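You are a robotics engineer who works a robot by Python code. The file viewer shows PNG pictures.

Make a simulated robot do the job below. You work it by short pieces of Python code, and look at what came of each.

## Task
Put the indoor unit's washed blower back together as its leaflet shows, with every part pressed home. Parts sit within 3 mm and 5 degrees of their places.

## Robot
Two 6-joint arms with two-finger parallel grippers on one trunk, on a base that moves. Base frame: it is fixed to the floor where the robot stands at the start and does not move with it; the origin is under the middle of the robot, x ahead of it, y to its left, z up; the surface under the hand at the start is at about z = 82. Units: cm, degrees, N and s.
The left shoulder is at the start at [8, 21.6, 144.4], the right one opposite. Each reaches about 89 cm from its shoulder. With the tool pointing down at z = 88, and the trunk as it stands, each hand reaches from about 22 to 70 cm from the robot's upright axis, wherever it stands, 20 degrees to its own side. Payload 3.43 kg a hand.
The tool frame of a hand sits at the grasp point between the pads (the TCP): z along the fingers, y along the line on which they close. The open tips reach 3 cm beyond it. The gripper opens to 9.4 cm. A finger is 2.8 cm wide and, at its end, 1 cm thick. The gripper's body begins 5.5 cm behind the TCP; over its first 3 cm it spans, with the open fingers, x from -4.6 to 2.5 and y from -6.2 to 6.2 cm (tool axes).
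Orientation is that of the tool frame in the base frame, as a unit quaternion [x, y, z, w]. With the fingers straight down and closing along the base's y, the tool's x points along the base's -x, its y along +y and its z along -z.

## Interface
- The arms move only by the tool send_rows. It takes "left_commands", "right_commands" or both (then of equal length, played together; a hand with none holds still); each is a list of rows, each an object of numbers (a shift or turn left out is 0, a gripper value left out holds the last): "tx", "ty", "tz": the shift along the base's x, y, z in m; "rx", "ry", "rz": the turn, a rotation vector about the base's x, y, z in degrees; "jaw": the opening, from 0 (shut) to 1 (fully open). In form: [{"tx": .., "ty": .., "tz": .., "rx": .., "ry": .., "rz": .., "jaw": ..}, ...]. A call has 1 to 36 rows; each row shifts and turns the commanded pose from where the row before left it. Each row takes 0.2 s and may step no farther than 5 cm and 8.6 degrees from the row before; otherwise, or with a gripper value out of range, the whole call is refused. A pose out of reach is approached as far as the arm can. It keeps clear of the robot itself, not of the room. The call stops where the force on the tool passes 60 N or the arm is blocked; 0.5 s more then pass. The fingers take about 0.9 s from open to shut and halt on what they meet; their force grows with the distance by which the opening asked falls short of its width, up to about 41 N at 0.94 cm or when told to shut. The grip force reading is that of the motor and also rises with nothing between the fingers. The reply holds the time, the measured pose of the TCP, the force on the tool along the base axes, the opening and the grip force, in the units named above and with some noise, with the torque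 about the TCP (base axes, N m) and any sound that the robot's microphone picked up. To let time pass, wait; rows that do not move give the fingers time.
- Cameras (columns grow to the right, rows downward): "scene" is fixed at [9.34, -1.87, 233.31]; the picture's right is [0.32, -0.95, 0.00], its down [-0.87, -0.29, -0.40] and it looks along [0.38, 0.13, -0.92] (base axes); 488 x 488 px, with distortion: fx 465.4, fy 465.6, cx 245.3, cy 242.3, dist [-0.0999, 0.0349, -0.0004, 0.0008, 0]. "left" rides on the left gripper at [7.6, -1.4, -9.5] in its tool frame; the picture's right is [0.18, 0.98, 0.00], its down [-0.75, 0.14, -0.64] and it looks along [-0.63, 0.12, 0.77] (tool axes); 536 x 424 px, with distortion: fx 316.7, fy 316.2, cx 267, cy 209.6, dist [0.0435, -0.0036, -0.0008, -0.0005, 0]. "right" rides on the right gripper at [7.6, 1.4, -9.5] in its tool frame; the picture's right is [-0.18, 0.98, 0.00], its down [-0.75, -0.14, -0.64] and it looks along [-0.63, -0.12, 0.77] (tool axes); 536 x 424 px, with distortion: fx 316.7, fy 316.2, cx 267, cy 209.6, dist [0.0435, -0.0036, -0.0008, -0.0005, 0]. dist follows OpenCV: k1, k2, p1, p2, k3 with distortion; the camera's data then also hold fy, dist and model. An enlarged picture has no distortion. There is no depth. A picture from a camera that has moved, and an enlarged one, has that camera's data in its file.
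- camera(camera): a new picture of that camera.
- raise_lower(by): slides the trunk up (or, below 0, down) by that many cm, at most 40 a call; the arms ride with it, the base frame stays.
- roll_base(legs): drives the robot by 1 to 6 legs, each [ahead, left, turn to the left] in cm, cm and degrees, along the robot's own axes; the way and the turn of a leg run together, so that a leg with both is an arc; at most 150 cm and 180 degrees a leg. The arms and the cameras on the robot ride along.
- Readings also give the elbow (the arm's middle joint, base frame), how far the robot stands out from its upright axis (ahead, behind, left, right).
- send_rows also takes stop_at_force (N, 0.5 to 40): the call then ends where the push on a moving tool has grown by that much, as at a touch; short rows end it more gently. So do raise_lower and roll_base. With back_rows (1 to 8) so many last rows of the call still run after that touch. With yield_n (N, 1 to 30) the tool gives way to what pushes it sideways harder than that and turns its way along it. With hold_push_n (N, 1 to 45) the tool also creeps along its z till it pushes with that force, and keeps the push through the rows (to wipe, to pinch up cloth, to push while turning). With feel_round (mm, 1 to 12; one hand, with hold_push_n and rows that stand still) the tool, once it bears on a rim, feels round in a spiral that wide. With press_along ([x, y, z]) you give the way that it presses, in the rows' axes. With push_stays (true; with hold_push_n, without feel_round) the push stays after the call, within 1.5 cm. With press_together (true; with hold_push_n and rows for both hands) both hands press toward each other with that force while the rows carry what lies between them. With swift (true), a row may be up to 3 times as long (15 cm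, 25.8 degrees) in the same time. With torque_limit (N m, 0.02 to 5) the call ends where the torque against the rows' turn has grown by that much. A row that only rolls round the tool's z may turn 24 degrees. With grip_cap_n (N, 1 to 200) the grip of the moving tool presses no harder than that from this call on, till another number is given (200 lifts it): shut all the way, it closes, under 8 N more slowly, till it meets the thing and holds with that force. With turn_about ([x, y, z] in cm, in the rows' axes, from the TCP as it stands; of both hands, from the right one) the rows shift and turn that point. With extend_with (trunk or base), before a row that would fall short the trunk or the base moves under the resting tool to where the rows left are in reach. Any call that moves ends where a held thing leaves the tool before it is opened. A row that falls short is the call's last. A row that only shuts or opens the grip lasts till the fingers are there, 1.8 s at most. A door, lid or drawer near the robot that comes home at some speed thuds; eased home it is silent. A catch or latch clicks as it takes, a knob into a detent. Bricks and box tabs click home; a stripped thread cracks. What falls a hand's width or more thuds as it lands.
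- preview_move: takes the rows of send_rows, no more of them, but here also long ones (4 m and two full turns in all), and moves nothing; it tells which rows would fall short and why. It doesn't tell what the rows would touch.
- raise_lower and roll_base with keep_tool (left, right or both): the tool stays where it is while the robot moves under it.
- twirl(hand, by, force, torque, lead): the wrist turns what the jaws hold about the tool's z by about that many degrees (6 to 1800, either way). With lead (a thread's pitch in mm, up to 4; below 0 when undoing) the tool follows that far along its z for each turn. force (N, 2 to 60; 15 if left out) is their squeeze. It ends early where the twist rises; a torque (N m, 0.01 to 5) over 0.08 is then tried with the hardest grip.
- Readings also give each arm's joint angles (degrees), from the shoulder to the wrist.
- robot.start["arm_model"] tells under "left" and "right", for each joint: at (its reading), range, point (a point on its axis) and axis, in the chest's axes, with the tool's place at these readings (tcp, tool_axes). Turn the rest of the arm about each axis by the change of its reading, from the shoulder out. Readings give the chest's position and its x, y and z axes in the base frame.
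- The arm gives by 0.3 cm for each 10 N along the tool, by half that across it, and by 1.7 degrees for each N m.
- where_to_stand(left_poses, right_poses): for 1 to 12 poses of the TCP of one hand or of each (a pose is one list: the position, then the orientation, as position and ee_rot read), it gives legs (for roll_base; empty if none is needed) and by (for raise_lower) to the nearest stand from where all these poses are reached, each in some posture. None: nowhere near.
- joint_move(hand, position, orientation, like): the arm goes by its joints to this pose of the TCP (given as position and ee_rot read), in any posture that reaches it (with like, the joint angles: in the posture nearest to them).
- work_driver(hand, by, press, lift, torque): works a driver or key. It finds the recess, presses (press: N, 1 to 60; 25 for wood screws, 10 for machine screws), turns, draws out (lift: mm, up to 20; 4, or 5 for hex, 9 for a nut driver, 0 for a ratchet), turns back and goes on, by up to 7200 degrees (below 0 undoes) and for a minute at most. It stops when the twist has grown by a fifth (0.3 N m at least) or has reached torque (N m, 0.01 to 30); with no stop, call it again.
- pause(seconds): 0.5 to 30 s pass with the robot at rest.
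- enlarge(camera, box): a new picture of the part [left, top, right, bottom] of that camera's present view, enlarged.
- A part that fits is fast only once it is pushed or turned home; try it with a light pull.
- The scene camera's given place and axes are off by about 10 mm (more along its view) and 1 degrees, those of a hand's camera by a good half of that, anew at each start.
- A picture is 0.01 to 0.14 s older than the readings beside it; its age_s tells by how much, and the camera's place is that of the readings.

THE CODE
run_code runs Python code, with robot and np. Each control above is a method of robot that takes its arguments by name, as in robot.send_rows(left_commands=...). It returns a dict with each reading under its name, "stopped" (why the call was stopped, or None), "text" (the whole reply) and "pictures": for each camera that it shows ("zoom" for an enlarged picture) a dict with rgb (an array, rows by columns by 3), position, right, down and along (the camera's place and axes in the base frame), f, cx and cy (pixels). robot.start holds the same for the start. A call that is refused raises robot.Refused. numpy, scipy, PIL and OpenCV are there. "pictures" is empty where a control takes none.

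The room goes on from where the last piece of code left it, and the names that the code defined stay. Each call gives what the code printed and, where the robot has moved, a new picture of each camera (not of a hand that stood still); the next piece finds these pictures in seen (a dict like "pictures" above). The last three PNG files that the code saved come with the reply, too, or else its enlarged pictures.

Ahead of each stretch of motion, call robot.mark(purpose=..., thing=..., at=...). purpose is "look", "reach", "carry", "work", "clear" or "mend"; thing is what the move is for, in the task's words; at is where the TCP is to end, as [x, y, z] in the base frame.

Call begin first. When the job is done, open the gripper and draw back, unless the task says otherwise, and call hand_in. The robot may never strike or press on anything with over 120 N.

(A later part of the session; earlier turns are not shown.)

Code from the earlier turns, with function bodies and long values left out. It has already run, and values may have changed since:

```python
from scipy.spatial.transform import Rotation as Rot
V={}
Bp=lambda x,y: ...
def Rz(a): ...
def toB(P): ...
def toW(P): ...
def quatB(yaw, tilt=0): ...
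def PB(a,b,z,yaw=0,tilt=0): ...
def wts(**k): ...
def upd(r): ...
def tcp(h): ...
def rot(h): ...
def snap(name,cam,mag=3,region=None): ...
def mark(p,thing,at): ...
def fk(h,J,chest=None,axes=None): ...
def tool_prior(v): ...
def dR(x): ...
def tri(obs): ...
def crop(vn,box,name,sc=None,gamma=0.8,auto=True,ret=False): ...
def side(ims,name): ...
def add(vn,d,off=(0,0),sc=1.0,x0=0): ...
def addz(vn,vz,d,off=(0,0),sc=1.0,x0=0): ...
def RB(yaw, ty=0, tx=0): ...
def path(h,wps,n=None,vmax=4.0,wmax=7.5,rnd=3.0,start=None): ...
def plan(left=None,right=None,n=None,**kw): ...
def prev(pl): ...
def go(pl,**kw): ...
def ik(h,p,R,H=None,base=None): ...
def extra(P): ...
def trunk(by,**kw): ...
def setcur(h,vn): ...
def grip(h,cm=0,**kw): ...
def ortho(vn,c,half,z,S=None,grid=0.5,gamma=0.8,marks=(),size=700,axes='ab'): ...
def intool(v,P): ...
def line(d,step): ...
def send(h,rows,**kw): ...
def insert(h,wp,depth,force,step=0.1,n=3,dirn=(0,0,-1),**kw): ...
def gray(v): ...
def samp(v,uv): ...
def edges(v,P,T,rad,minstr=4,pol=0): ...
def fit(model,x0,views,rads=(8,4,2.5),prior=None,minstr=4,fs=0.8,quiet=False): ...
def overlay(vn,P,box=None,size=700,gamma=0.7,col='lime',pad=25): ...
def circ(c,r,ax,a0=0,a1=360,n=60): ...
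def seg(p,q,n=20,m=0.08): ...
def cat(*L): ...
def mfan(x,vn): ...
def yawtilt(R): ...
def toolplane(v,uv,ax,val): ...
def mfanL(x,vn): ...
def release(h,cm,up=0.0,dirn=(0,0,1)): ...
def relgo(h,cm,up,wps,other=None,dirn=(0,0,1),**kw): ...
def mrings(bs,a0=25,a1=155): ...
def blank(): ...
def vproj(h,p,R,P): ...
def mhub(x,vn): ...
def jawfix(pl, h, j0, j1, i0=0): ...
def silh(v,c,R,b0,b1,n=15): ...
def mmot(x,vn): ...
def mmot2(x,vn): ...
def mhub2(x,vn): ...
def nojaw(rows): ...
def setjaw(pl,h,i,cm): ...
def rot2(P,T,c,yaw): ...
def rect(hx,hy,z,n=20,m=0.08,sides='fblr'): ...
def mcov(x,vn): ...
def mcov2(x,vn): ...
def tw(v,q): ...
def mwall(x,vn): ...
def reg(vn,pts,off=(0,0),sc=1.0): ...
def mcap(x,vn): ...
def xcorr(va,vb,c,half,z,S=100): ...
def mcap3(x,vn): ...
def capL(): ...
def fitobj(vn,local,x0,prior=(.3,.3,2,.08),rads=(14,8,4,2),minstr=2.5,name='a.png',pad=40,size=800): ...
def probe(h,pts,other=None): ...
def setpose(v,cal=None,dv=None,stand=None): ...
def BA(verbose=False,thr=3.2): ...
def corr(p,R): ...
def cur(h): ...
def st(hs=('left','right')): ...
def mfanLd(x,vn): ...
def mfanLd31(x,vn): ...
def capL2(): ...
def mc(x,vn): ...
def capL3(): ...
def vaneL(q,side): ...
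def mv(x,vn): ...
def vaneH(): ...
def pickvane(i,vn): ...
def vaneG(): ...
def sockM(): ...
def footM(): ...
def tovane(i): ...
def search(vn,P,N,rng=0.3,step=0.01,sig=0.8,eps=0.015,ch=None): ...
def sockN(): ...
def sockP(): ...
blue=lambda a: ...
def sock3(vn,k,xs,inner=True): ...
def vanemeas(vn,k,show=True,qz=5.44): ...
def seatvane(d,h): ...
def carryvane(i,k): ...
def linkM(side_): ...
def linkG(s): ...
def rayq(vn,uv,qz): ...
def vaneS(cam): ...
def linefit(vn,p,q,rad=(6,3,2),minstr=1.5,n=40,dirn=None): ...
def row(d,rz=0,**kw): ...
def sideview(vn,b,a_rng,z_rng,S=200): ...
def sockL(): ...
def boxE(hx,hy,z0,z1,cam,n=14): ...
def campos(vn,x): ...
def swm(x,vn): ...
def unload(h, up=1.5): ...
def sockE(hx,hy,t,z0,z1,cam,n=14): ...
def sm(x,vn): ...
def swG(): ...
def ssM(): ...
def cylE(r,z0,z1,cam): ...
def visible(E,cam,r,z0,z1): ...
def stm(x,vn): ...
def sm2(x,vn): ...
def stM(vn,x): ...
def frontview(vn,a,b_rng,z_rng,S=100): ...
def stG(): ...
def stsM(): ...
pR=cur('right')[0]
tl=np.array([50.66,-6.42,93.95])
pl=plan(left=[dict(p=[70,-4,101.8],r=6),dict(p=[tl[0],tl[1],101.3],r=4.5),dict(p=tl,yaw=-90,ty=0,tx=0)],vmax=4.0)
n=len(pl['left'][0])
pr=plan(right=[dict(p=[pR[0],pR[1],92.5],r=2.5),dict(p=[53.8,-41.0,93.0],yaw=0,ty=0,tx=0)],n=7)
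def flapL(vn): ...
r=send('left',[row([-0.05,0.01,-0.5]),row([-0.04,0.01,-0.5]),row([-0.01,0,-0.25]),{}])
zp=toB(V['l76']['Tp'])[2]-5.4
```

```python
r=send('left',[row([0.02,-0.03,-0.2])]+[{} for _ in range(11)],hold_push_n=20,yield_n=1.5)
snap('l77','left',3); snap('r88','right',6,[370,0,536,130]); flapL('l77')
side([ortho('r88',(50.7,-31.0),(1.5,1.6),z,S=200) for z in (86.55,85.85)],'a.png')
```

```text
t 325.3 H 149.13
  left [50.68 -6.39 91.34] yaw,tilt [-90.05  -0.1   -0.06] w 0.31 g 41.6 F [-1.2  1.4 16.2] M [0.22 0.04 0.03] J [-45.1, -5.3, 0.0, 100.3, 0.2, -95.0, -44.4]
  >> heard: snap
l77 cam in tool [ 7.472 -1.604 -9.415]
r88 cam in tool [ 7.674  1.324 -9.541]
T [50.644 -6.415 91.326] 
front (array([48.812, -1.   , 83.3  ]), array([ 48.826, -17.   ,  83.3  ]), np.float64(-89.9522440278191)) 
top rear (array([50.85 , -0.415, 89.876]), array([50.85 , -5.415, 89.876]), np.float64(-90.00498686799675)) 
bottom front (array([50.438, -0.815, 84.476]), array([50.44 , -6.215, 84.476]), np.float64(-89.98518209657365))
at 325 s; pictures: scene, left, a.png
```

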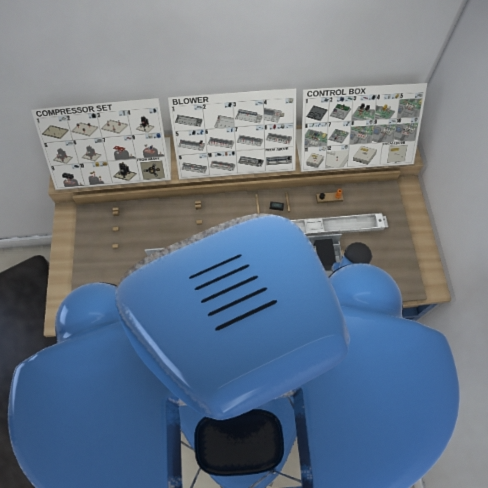

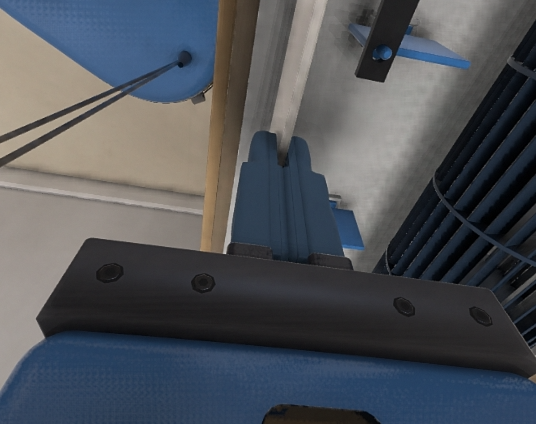

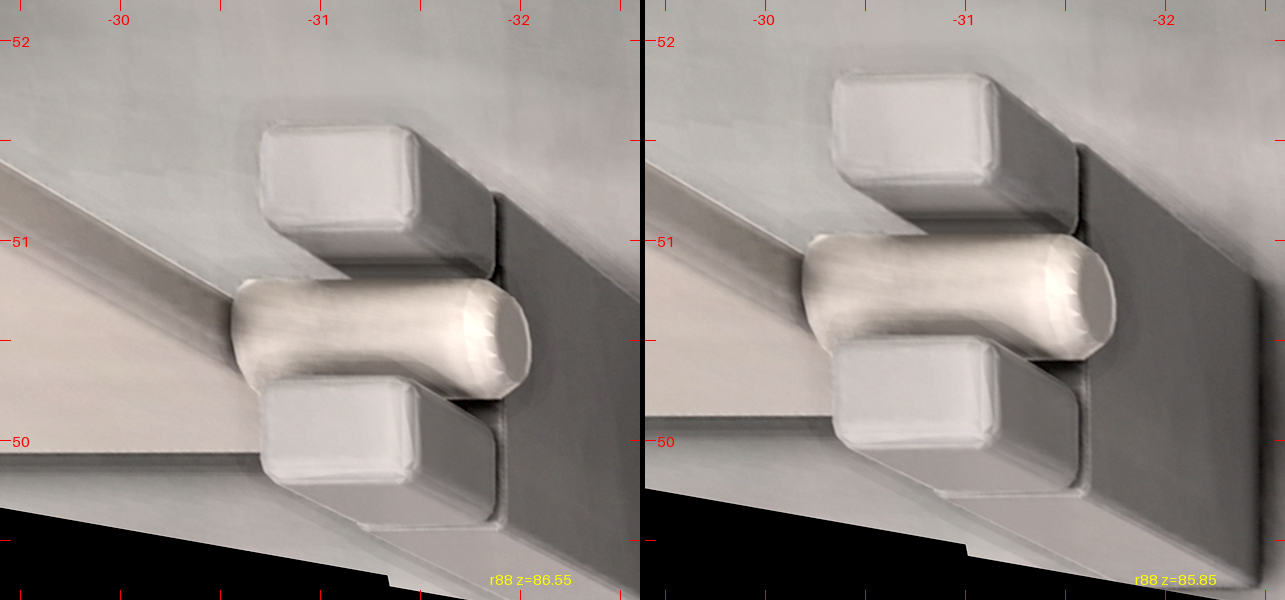

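```python
r=send('left',[{} for _ in range(7)],hold_push_n=30,yield_n=1.5)
print(toB(r['left_force']))
```

```text
t 326.9 H 149.05
  left [50.68 -6.4  91.34] yaw,tilt [-89.96  -0.03  -0.16] w 0.31 g 41.3 F [-0.6  1.3 28.2] M [0.17 0.   0.  ] J [-45.1, -5.2, 0.0, 100.2, 0.1, -95.0, -44.3]
[-0.06   1.564 26.6  ]
at 327 s; pictures: scene
```

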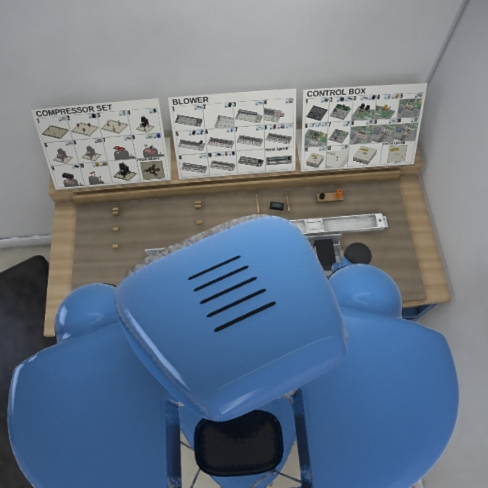

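```python
mark('clear','flap',cur('left')[0]+[0,0,5])
r=send('left',[{} for _ in range(5)],hold_push_n=4,yield_n=1.5)
r=grip('left',1.8)
snap('l78','left',3); snap('r89','right',6,[370,0,536,130]); flapL('l78')
side([ortho('r89',(50.7,-31.0),(1.5,1.6),z,S=200) for z in (86.55,85.85)],'a.png')
```

```text
t 328.1 H 149.13
  left [50.67 -6.39 91.34] yaw,tilt [-89.96  -0.03  -0.16] w 0.31 g 41.5 F [ 1.2 -2.4  7.3] M [0.09 0.01 0.01] J [-45.3, -5.4, 0.0, 100.5, 0.1, -95.0, -44.2]
t 329.3 H 149.13
  left [50.68 -6.41 91.34] yaw,tilt [-89.96  -0.03  -0.16] w 1.79 g 0.1 F [0.2 0.1 0.4] M [-0.    0.02  0.02] J [-45.3, -5.4, 0.0, 100.5, 0.1, -95.0, -44.2]
l78 cam in tool [ 7.458 -1.581 -9.43 ]
r89 cam in tool [ 7.765  1.339 -9.495]
T [50.647 -6.437 91.327] 
front (array([48.809, -1.   , 83.3  ]), array([ 48.816, -17.   ,  83.3  ]), np.float64(-89.973745738595)) 
top rear (array([50.836, -0.437, 89.877]), array([50.839, -5.437, 89.877]), np.float64(-89.97400109118622)) 
bottom front (array([50.426, -0.837, 84.477]), array([50.429, -6.237, 84.477]), np.float64(-89.96018945044995))
at 329 s; pictures: scene, left, a.png
```

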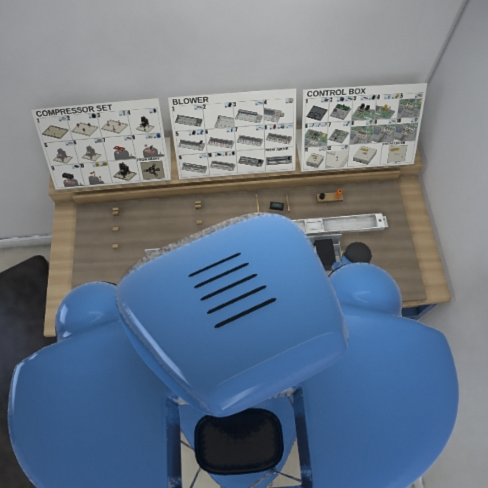

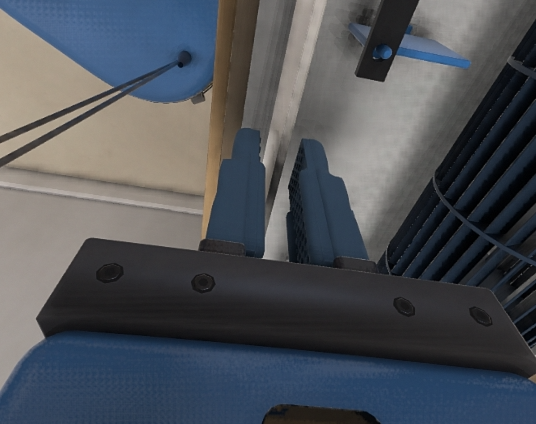

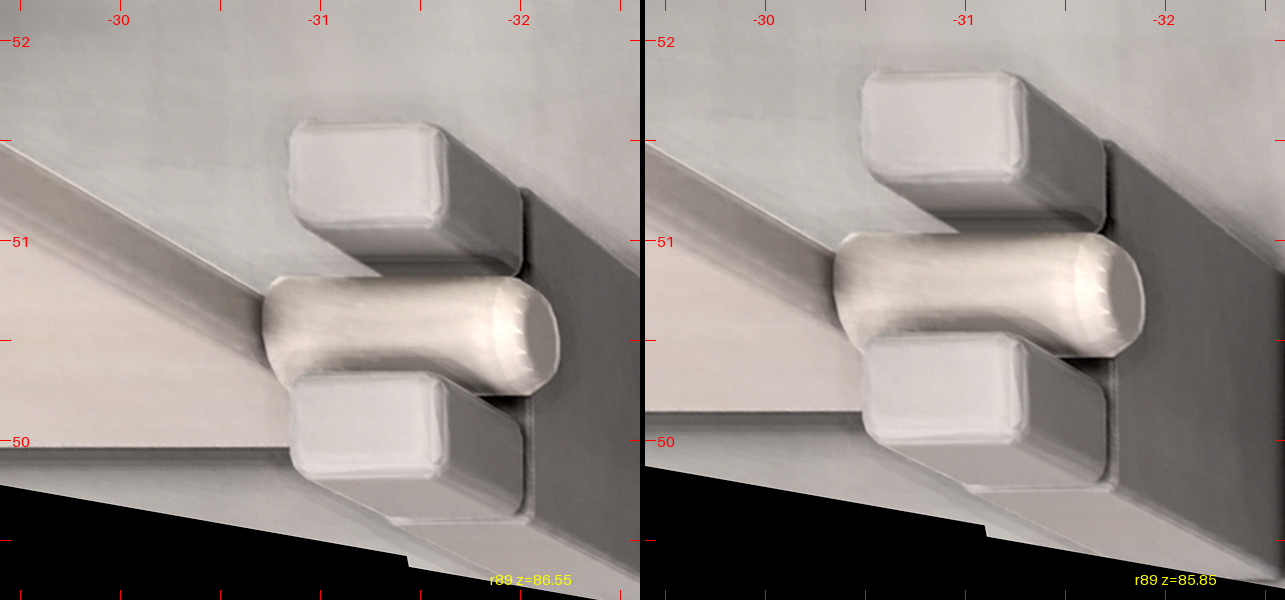

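```python
side([ortho('r80',(77.3,-38),(3.6,7),85.23,S=110)],'a.png')
side([ortho('r1',(77.3,-12),(3.6,4),z,S=100) for z in (83.43,85.23)],'b.png')
side([ortho('r74',(77.3,-59.5),(3.6,4),85.23,S=100) if False else ortho('r34',(77.3,-59.5),(3.6,4),85.23,S=100),ortho('r2',(77.3,-59.5),(3.6,4),85.23,S=100)],'c.png')
```

```text
at 329 s; pictures: a.png, b.png, c.png
```

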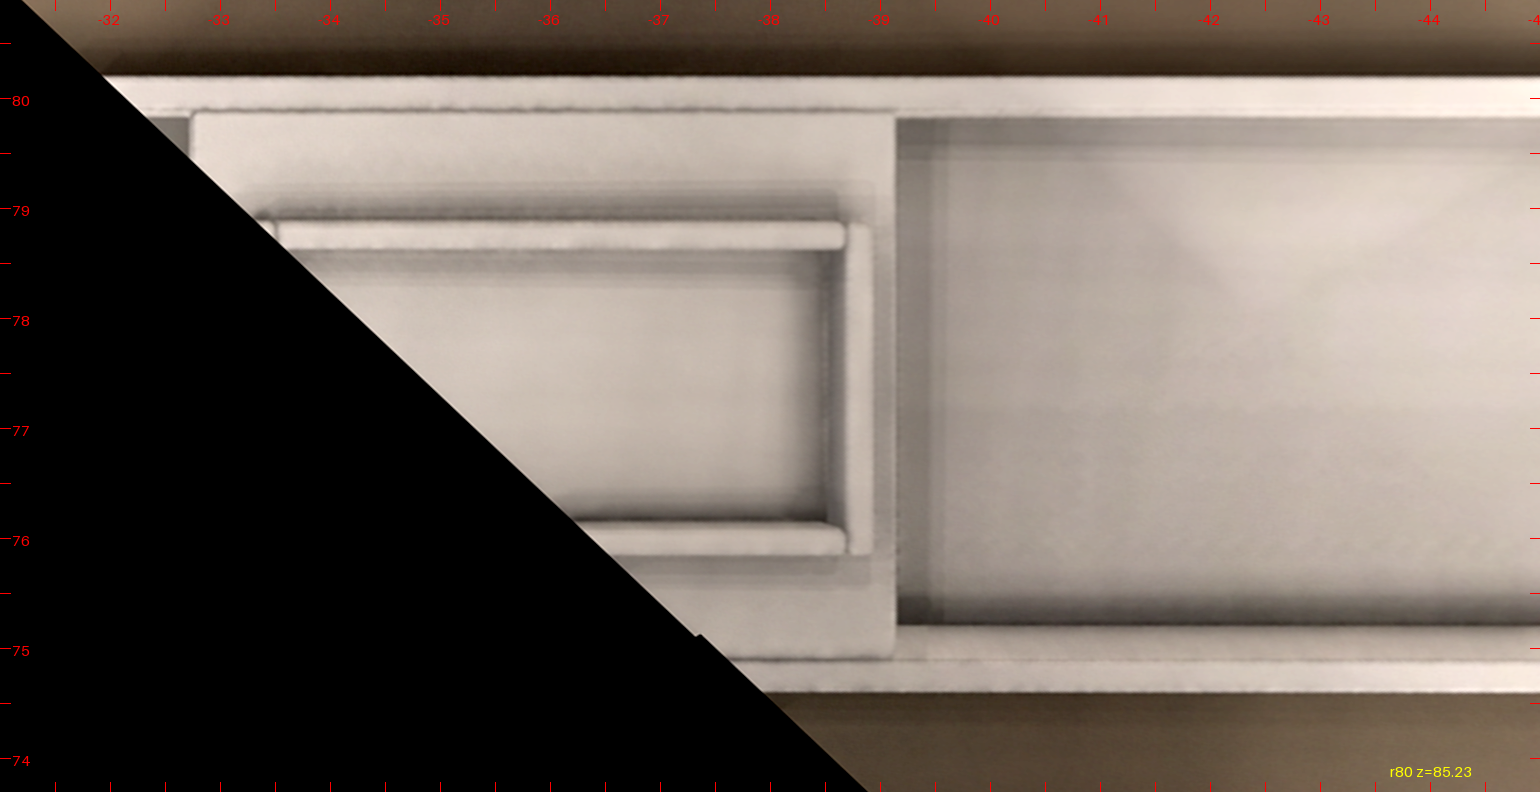

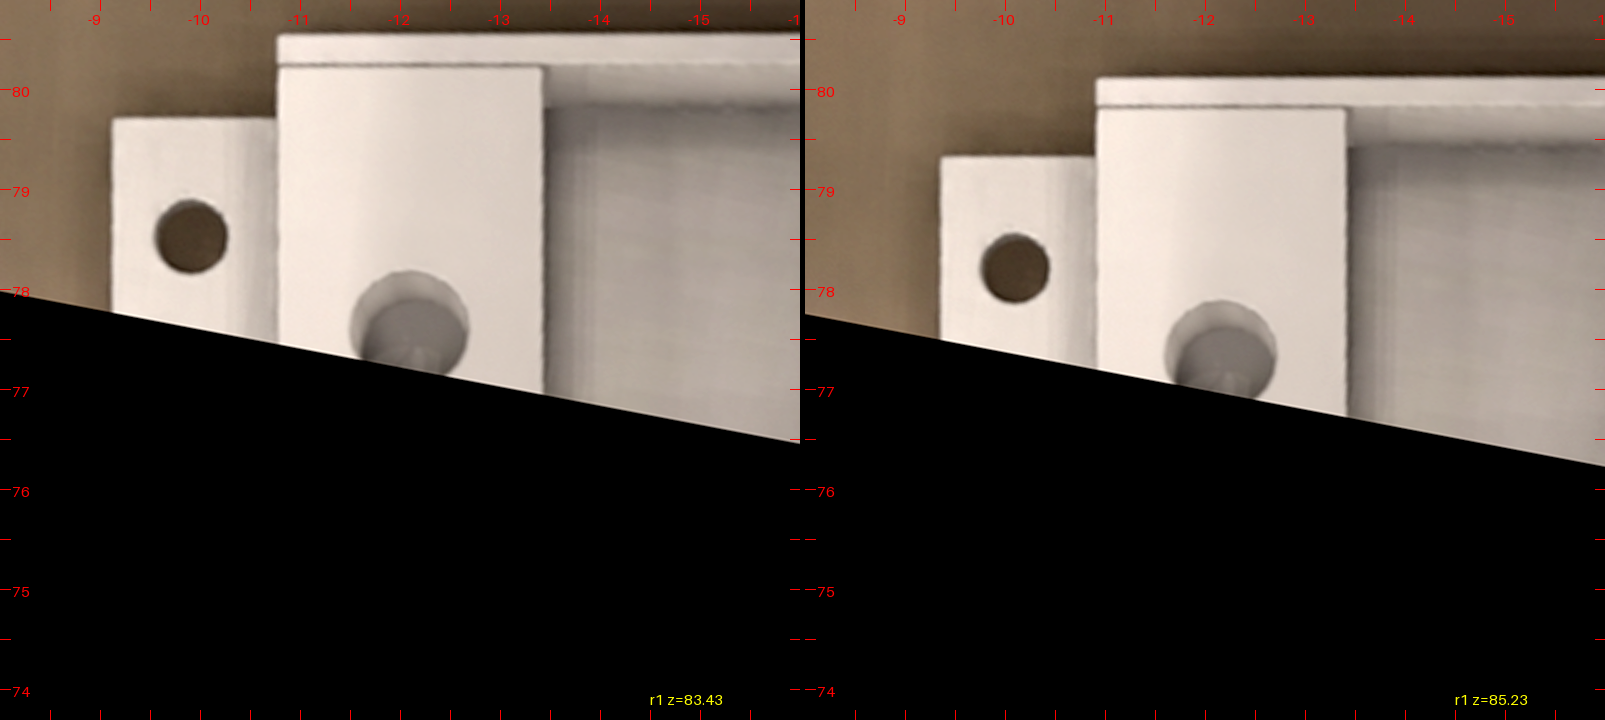

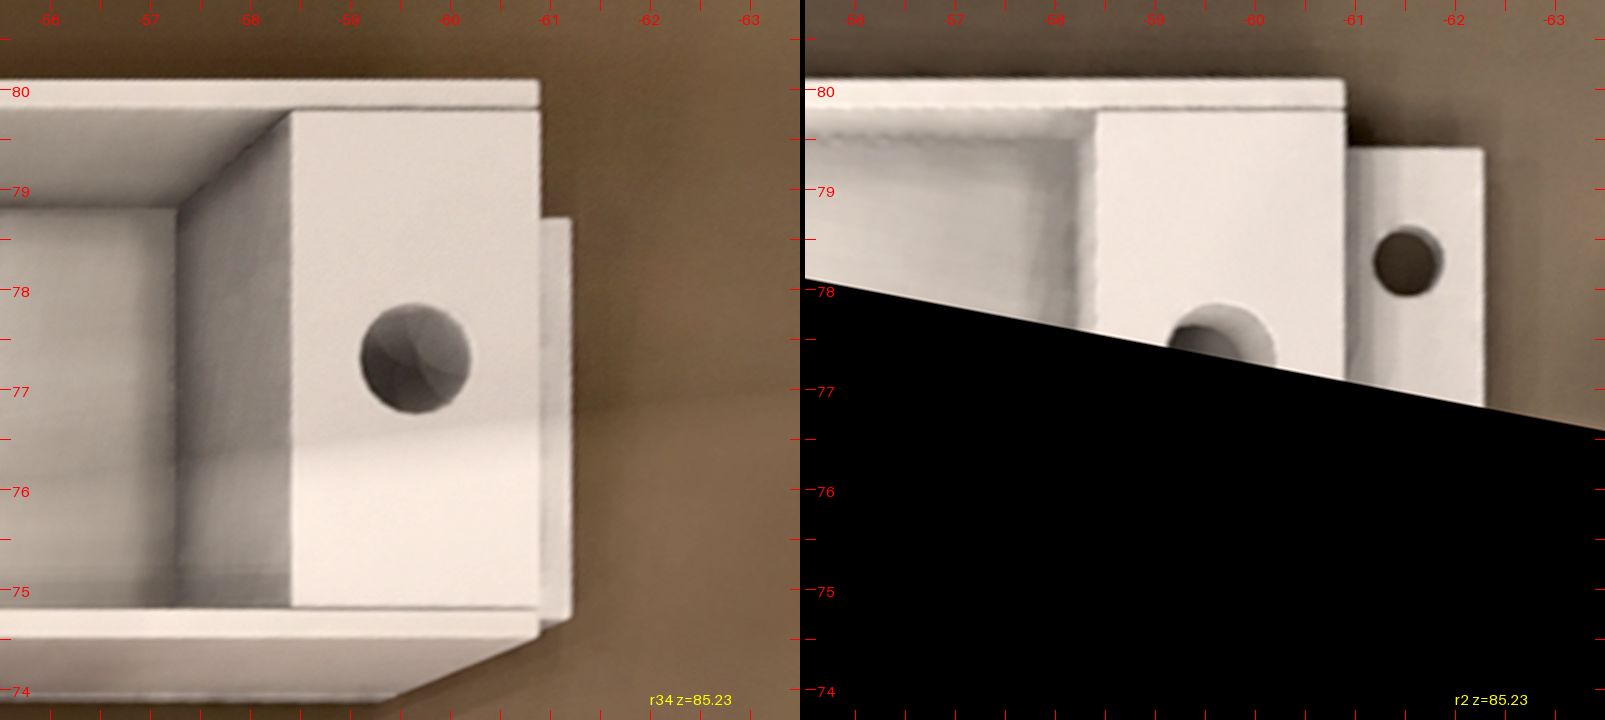

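```python
pL=cur('left')[0]; pR=cur('right')[0]
pl=plan(left=[dict(p=[pL[0],pL[1],96.8],r=2.5),dict(p=[54,16,97.5],r=6,yaw=-30),dict(p=[57.5,28.0,96.0],yaw=0,ty=0,tx=0)],
        right=[dict(p=[pR[0]+1,pR[1],98.0],r=3),dict(p=[77.33,-35.9,98.0],r=4.5,yaw=-90),dict(p=[77.33,-35.9,90.6],ty=0,tx=0)],vmax=4.0)
setjaw(pl,'right',5,7.0); r=prev(pl)
if 'short' not in r['text']:
    mark('reach','drain pan',[77.33,-35.9,87.4]); go(pl)
    snap('l79','left',3); snap('r90','right',3)
    crop('l79',(60,60,1660,900),'a.png',sc=1); ortho('r90',(77.3,-37),(4,7.5),85.23,S=100).save('b.png')
```

```text
preview 20 rows: every row is in reach
t 333.8 H 149.13
  left [57.25 28.09 95.68] yaw,tilt [ 0.19 -0.11  0.02] w 1.79 g 0.0 F [ 0.   0.5 -0.4] M [ 0.    0.   -0.01] J [21.8, -6.5, 0.0, 109.4, -0.1, -102.9, -21.3]
  right [ 77.21 -36.08  90.74] yaw,tilt [-90.05   0.19  -0.29] w 7.05 g 0.0 F [ 0.5 -0.1 -0.8] M [-0.01  0.02  0.  ] J [10.2, 25.8, 0.0, 58.6, -0.3, -84.2, 79.3]
l79 cam in tool [ 7.519 -1.459 -9.396]
r90 cam in tool [ 7.708  1.416 -9.324]
a.png l79 off (60, 60) sc 1
at 334 s; pictures: scene, right, left, a.png, b.png
```

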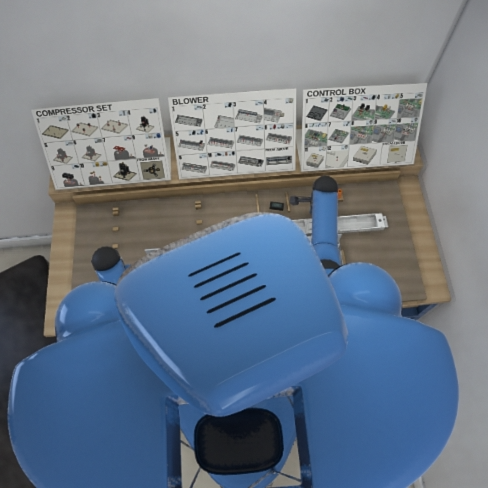

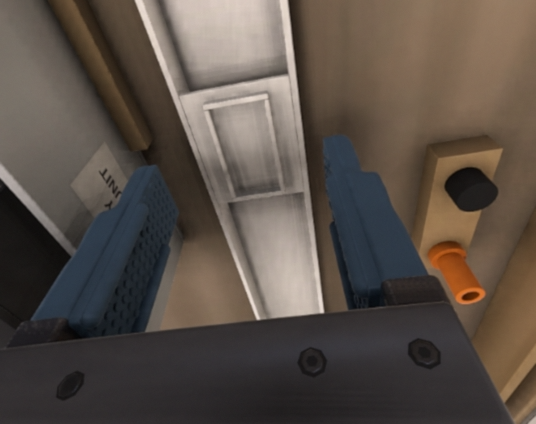

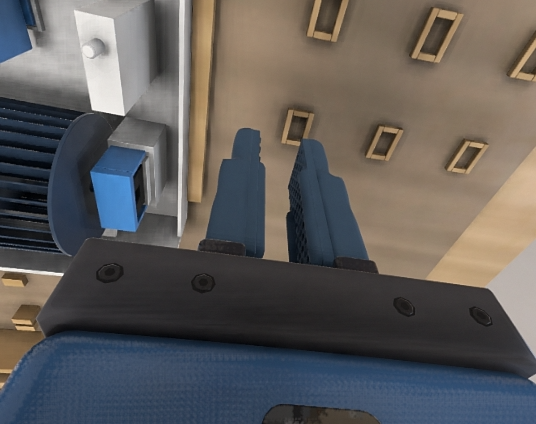

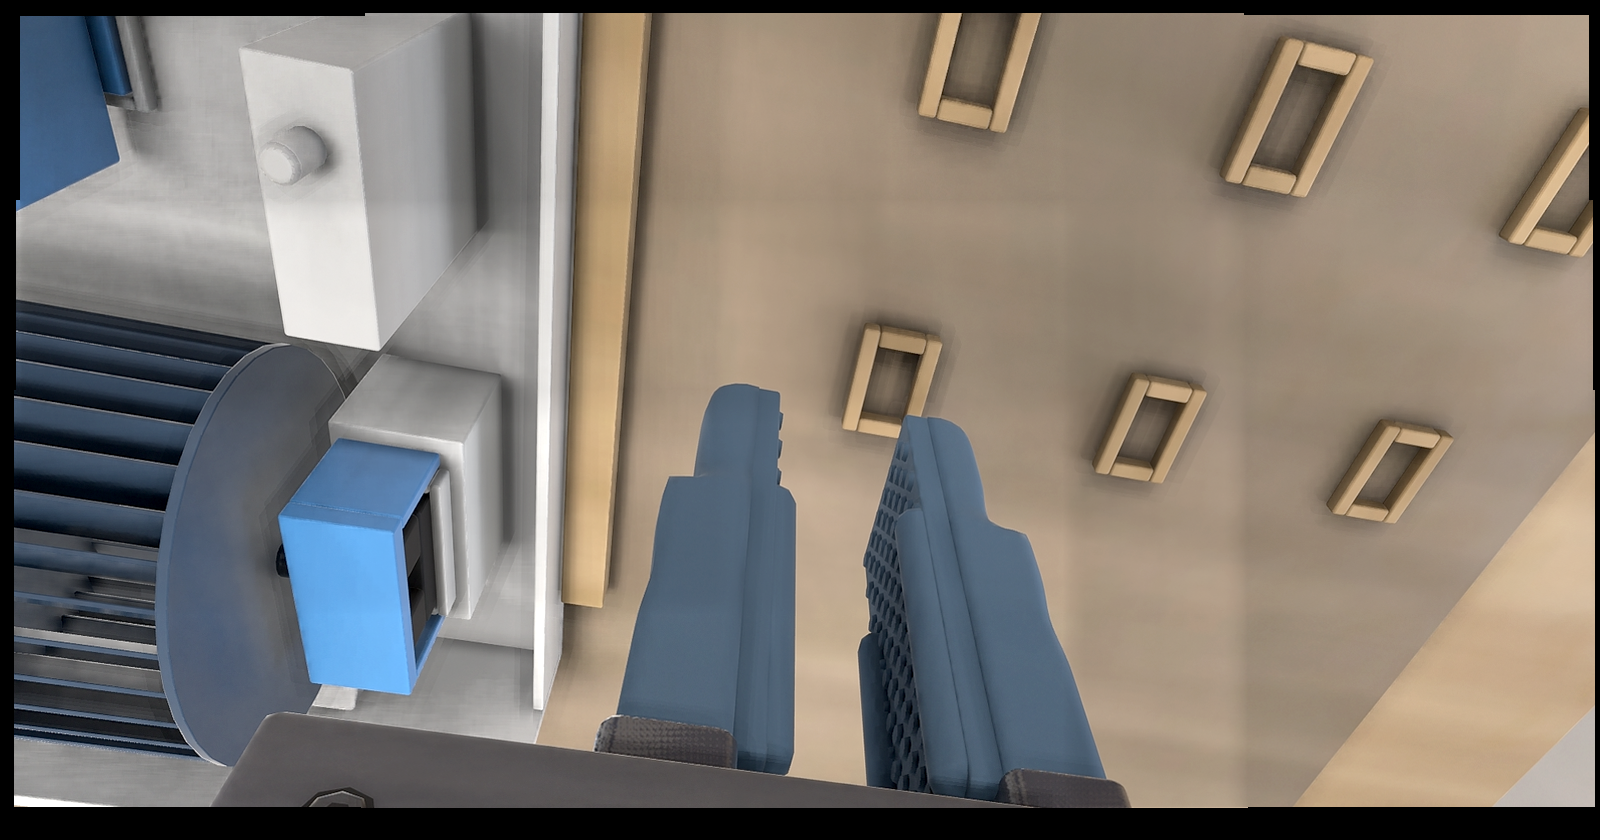

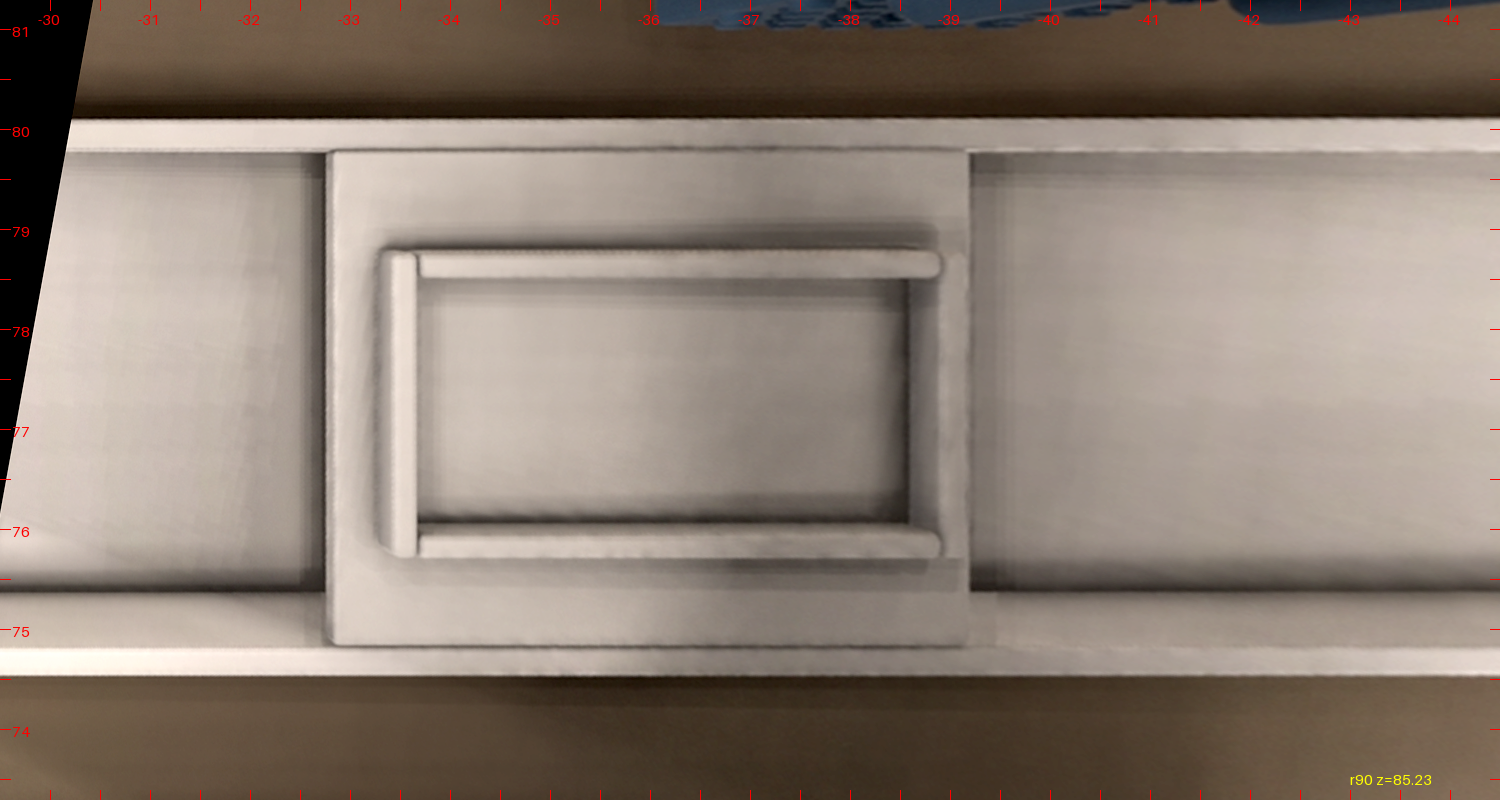

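```python
def panM():
    return cat(seg([-2.8,-5,-.02],[-2.8,5,-.02],30),seg([2.8,-5,-.02],[2.8,5,-.02],30),seg([-2.3,-3.2,-.02],[2.3,-3.2,-.02],16),seg([-2.3,3.2,-.05],[2.3,3.2,-.05],16))
xp,qp=fitobj('r90',panM(),[77.32,-35.98,0,85.23],prior=(.3,.3,1,.3),rads=(3,2),minstr=1.5,name=None)
def postM(): return cat(rect(2.2,0.8,-0.02),seg([2.2,0.8,-0.3],[2.2,0.8,-6.3],12),seg([-2.2,-0.8,-0.3],[-2.2,-0.8,-1],5))
xq,_=fitobj('l79',postM(),[55.58,19.52,0,90.0],prior=(.3,.3,.1,.2),rads=(8,4,2),minstr=1.0,name=None)
def fm(x,vn): return cat(circ([x[0],x[1],x[2]],4.6,'b',40,190,n=50),circ([x[0],x[1]-0.2,x[2]],4.6,'b',70,160,n=30))
xf=fit(fm,[63.78,17.3,88.8],['l79'],(8,4,2),prior=(.1,1,.1),minstr=1.0)
def capM(): return cat(rect(2.0,0.9,-0.02))
xc,_=fitobj('l79',capM(),[63.78,19.2,0,90.15],prior=(.3,.3,.3,.1),rads=(8,4,2),minstr=1.0,name=None)
overlay('l79',np.r_[rot2(*postM(),xq[:2],xq[2])[0]+[0,0,xq[3]],fm(xf,0)[0],rot2(*capM(),xc[:2],xc[2])[0]+[0,0,xc[3]]],size=1100).save('a.png')
side([ortho('l79',(55.6,19.5),(2.7,1.5),z,S=150) for z in (90.0,91.0)],'b.png')
```

```text
fit [ 77.316 -35.992   0.025  85.182] n {'r90': 86} med 0.1
 in tool [0.113 0.09  5.528] tool [ 77.213 -36.066  90.71 ] [-89.957   0.139  -0.403]
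fit [55.547 19.438  0.006 89.965] n {'l79': 93} med 0.34
 in tool [ 1.729 -8.659  5.681] tool [57.269 28.085 95.665] [0.036 0.02  0.129]
fit [63.717 17.279 88.802] n {'l79': 76} med 0.29
fit [63.779 19.315  0.471 90.146] n {'l79': 20} med 0.09
 in tool [-6.503 -8.786  5.502] tool [57.269 28.085 95.665] [0.036 0.02  0.129]
at 334 s; pictures: a.png, b.png
```

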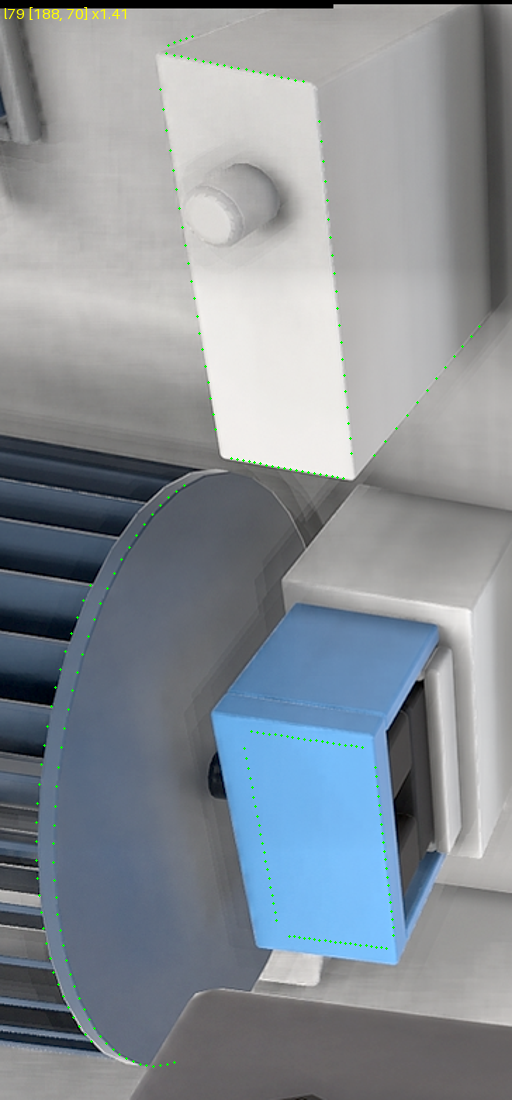

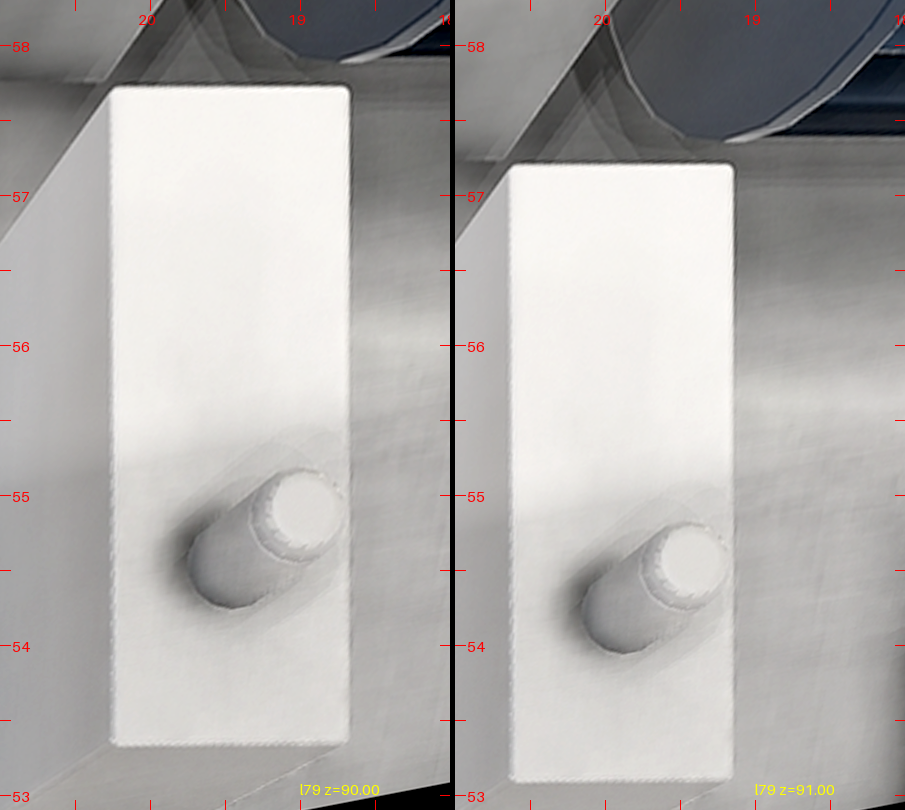

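```python
setcur('right','r90'); tr=np.array([xp[0],xp[1],xp[3]+2.15])
mark('reach','drain pan',tr); go(plan(right=[dict(p=tr,yaw=-90,ty=0,tx=0)],n=4)); r=grip('right',0)
snap('r91','right',3)
def panG():
    return cat(seg([-2.8,2.6,-.02],[-2.8,4.8,-.02],20),seg([2.8,2.6,-.02],[2.8,4.8,-.02],20),seg([-1.5,-3.2,-.02],[1.5,-3.2,-.02],16),seg([-2.3,3.2,-.05],[2.3,3.2,-.05],16))
xp,qp=fitobj('r91',panG(),[xp[0],xp[1],0,85.2],prior=(.3,.3,1,.3),rads=(6,3,2),minstr=1.5,name='a.png')
```

```text
t 334.9 H 149.13
  right [ 77.26 -35.88  87.22] yaw,tilt [-90.47   0.13   0.22] w 7.05 g 0.0 F [0.4 0.  0. ] M [-0.    0.01  0.  ] J [10.3, 28.4, 0.0, 47.6, 0.2, -76.0, 79.6]
t 336.3 H 149.13
  right [ 77.36 -35.84  87.21] yaw,tilt [-90.47  -0.12   0.19] w 5.53 g 41.1 F [-0.2 -0.1  0.1] M [ 0.01 -0.04  0.03] J [10.3, 28.6, 0.0, 47.3, 0.2, -75.9, 79.6]
r91 cam in tool [ 7.531  1.488 -9.398]
fit [ 77.36  -35.957   0.138  85.271] n {'r91': 56} med 0.06
 in tool [-0.111 -0.007  1.919] tool [ 77.371 -35.854  87.191] [-90.394  -0.103   0.22 ]
at 336 s; pictures: scene, right, a.png
```

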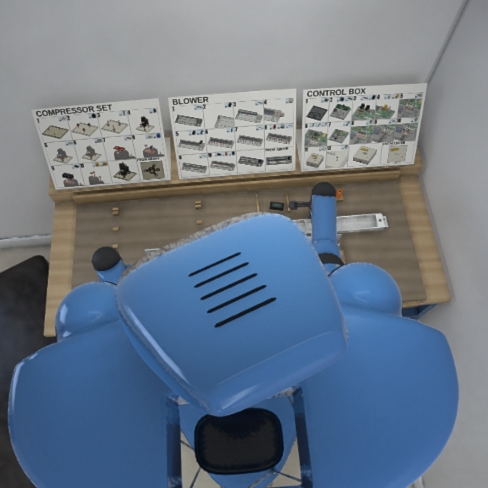

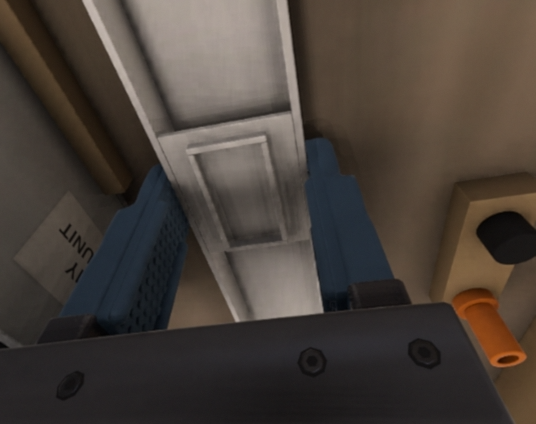

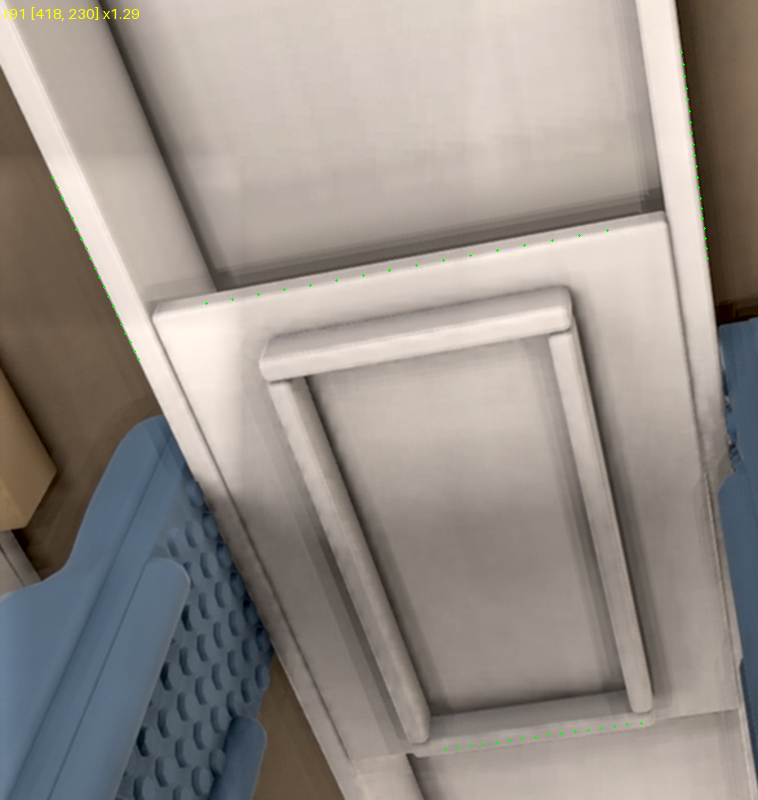

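```python
pR=cur('right')[0]
tr=np.array([55.74,-6.5+0.0,98.6])
pl=plan(right=[dict(p=[pR[0],pR[1],99.5],r=2.0),dict(p=[70,-28,101],yaw=0,r=8),dict(p=[57,-8.5,100.5],yaw=82,r=3),dict(p=tr,yaw=90,ty=0,tx=0)],vmax=4.0,wmax=7.2)
print(len(pl['right'][0])); r=prev(pl)
# sweep check of the pan's corners
p,R=cur('right'); out=[]
for rw in pl['right'][0]:
    p=p+toB(np.array([rw['tx'],rw['ty'],rw['tz']]))*100; R=Rot.from_rotvec([rw['rx'],rw['ry'],rw['rz']],degrees=True)*R
    e=[p+toB(R.apply([s*26.8,0,4.1])) for s in (1,-1)]; out.append(np.r_[p,yawtilt(R)[0],e[0],e[1][:2]].round(1))
print(np.array(out)[::2])
```

```text
33
preview 33 rows: every row is in reach
[[ 77.4 -35.8  88.  -90.5  77.6  -9.   84.   77.1 -62.6]
 [ 77.4 -35.8  91.9 -90.5  77.6  -9.   87.9  77.1 -62.6]
 [ 77.3 -35.8  98.6 -90.1  77.3  -9.   94.6  77.3 -62.6]
 [ 76.3 -34.7  99.7 -77.7  70.6  -8.5  95.7  82.  -60.9]
 [ 75.2 -33.5  99.9 -63.7  63.3  -9.5  96.   87.  -57.5]
 [ 74.  -32.3 100.2 -49.7  56.7 -11.9  96.2  91.4 -52.7]
 [ 72.9 -31.1 100.4 -35.7  51.1 -15.4  96.4  94.6 -46.7]
 [ 71.8 -29.9 100.6 -21.8  46.9 -19.9  96.6  96.6 -39.8]
 [ 70.6 -28.6 100.9  -7.8  44.  -24.9  96.8  97.1 -32.2]
 [ 68.9 -26.4 100.9   6.2  42.3 -29.2  96.9  95.6 -23.5]
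 [ 66.8 -23.2 100.9  20.1  41.6 -32.4  96.8  92.  -14. ]
 [ 64.6 -19.9 100.8  34.1  42.4 -34.9  96.7  86.8  -4.8]
 [ 62.4 -16.6 100.7  48.1  44.5 -36.5  96.6  80.3   3.4]
 [ 60.2 -13.2 100.6  62.1  47.6 -36.9  96.5  72.7  10.4]
 [ 57.9  -9.9 100.5  76.   51.5 -35.9  96.4  64.4  16.1]
 [ 56.4  -7.5  99.6  85.8  54.4 -34.3  95.4  58.4  19.2]
 [ 55.7  -6.5  98.6  90.   55.7 -33.3  94.5  55.7  20.3]]
at 336 s; pictures: scene
```

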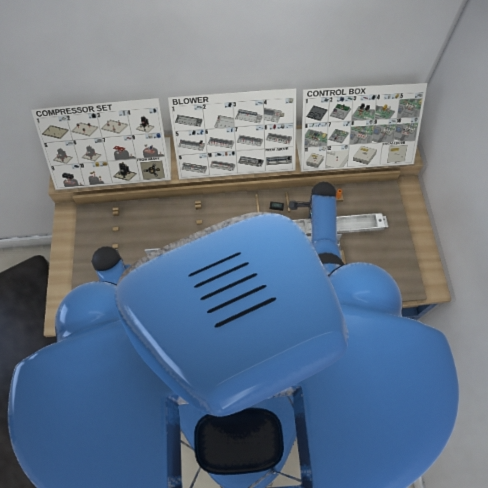

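```python
tr=np.array([55.76,-6.6,96.1])
pl=plan(right=[dict(p=[pR[0],pR[1],99.5],r=2.5),dict(p=[70,-28,101],yaw=0,r=8),dict(p=[56.2,-7.2,100.0],yaw=88,r=3),dict(p=tr,yaw=90,ty=0,tx=0)],vmax=4.0,wmax=7.2)
if len(pl['right'][0])<36: pl['right'][0].append({})
r=prev(pl)
if 'short' not in r['text']:
    mark('carry','drain pan',tr-[0,0,2]); go(pl)
    snap('r92','right',3); snap('l80','left',6,[40,0,180,130])
    crop('r92',(60,60,1660,1060),'a.png',sc=1); crop('l80',(330,120,1220,920),'b.png',sc=1.3)
```

```text
preview 34 rows: every row is in reach
t 343.3 H 149.06
  right [55.54 -6.78 96.18] yaw,tilt [89.95 -0.22  0.13] w 5.53 g 40.4 F [ 0.4  0.  -1.2] M [-0.02  0.01  0.  ] J [-35.8, -1.9, 0.0, 105.6, 0.2, -103.8, -54.6]
r92 cam in tool [ 7.421  1.457 -9.401]
l80 cam in tool [ 7.521 -1.454 -9.412]
a.png r92 off (60, 60) sc 1
b.png l80 off (330, 120) sc 1.3
at 343 s; pictures: scene, right, a.png, b.png
```

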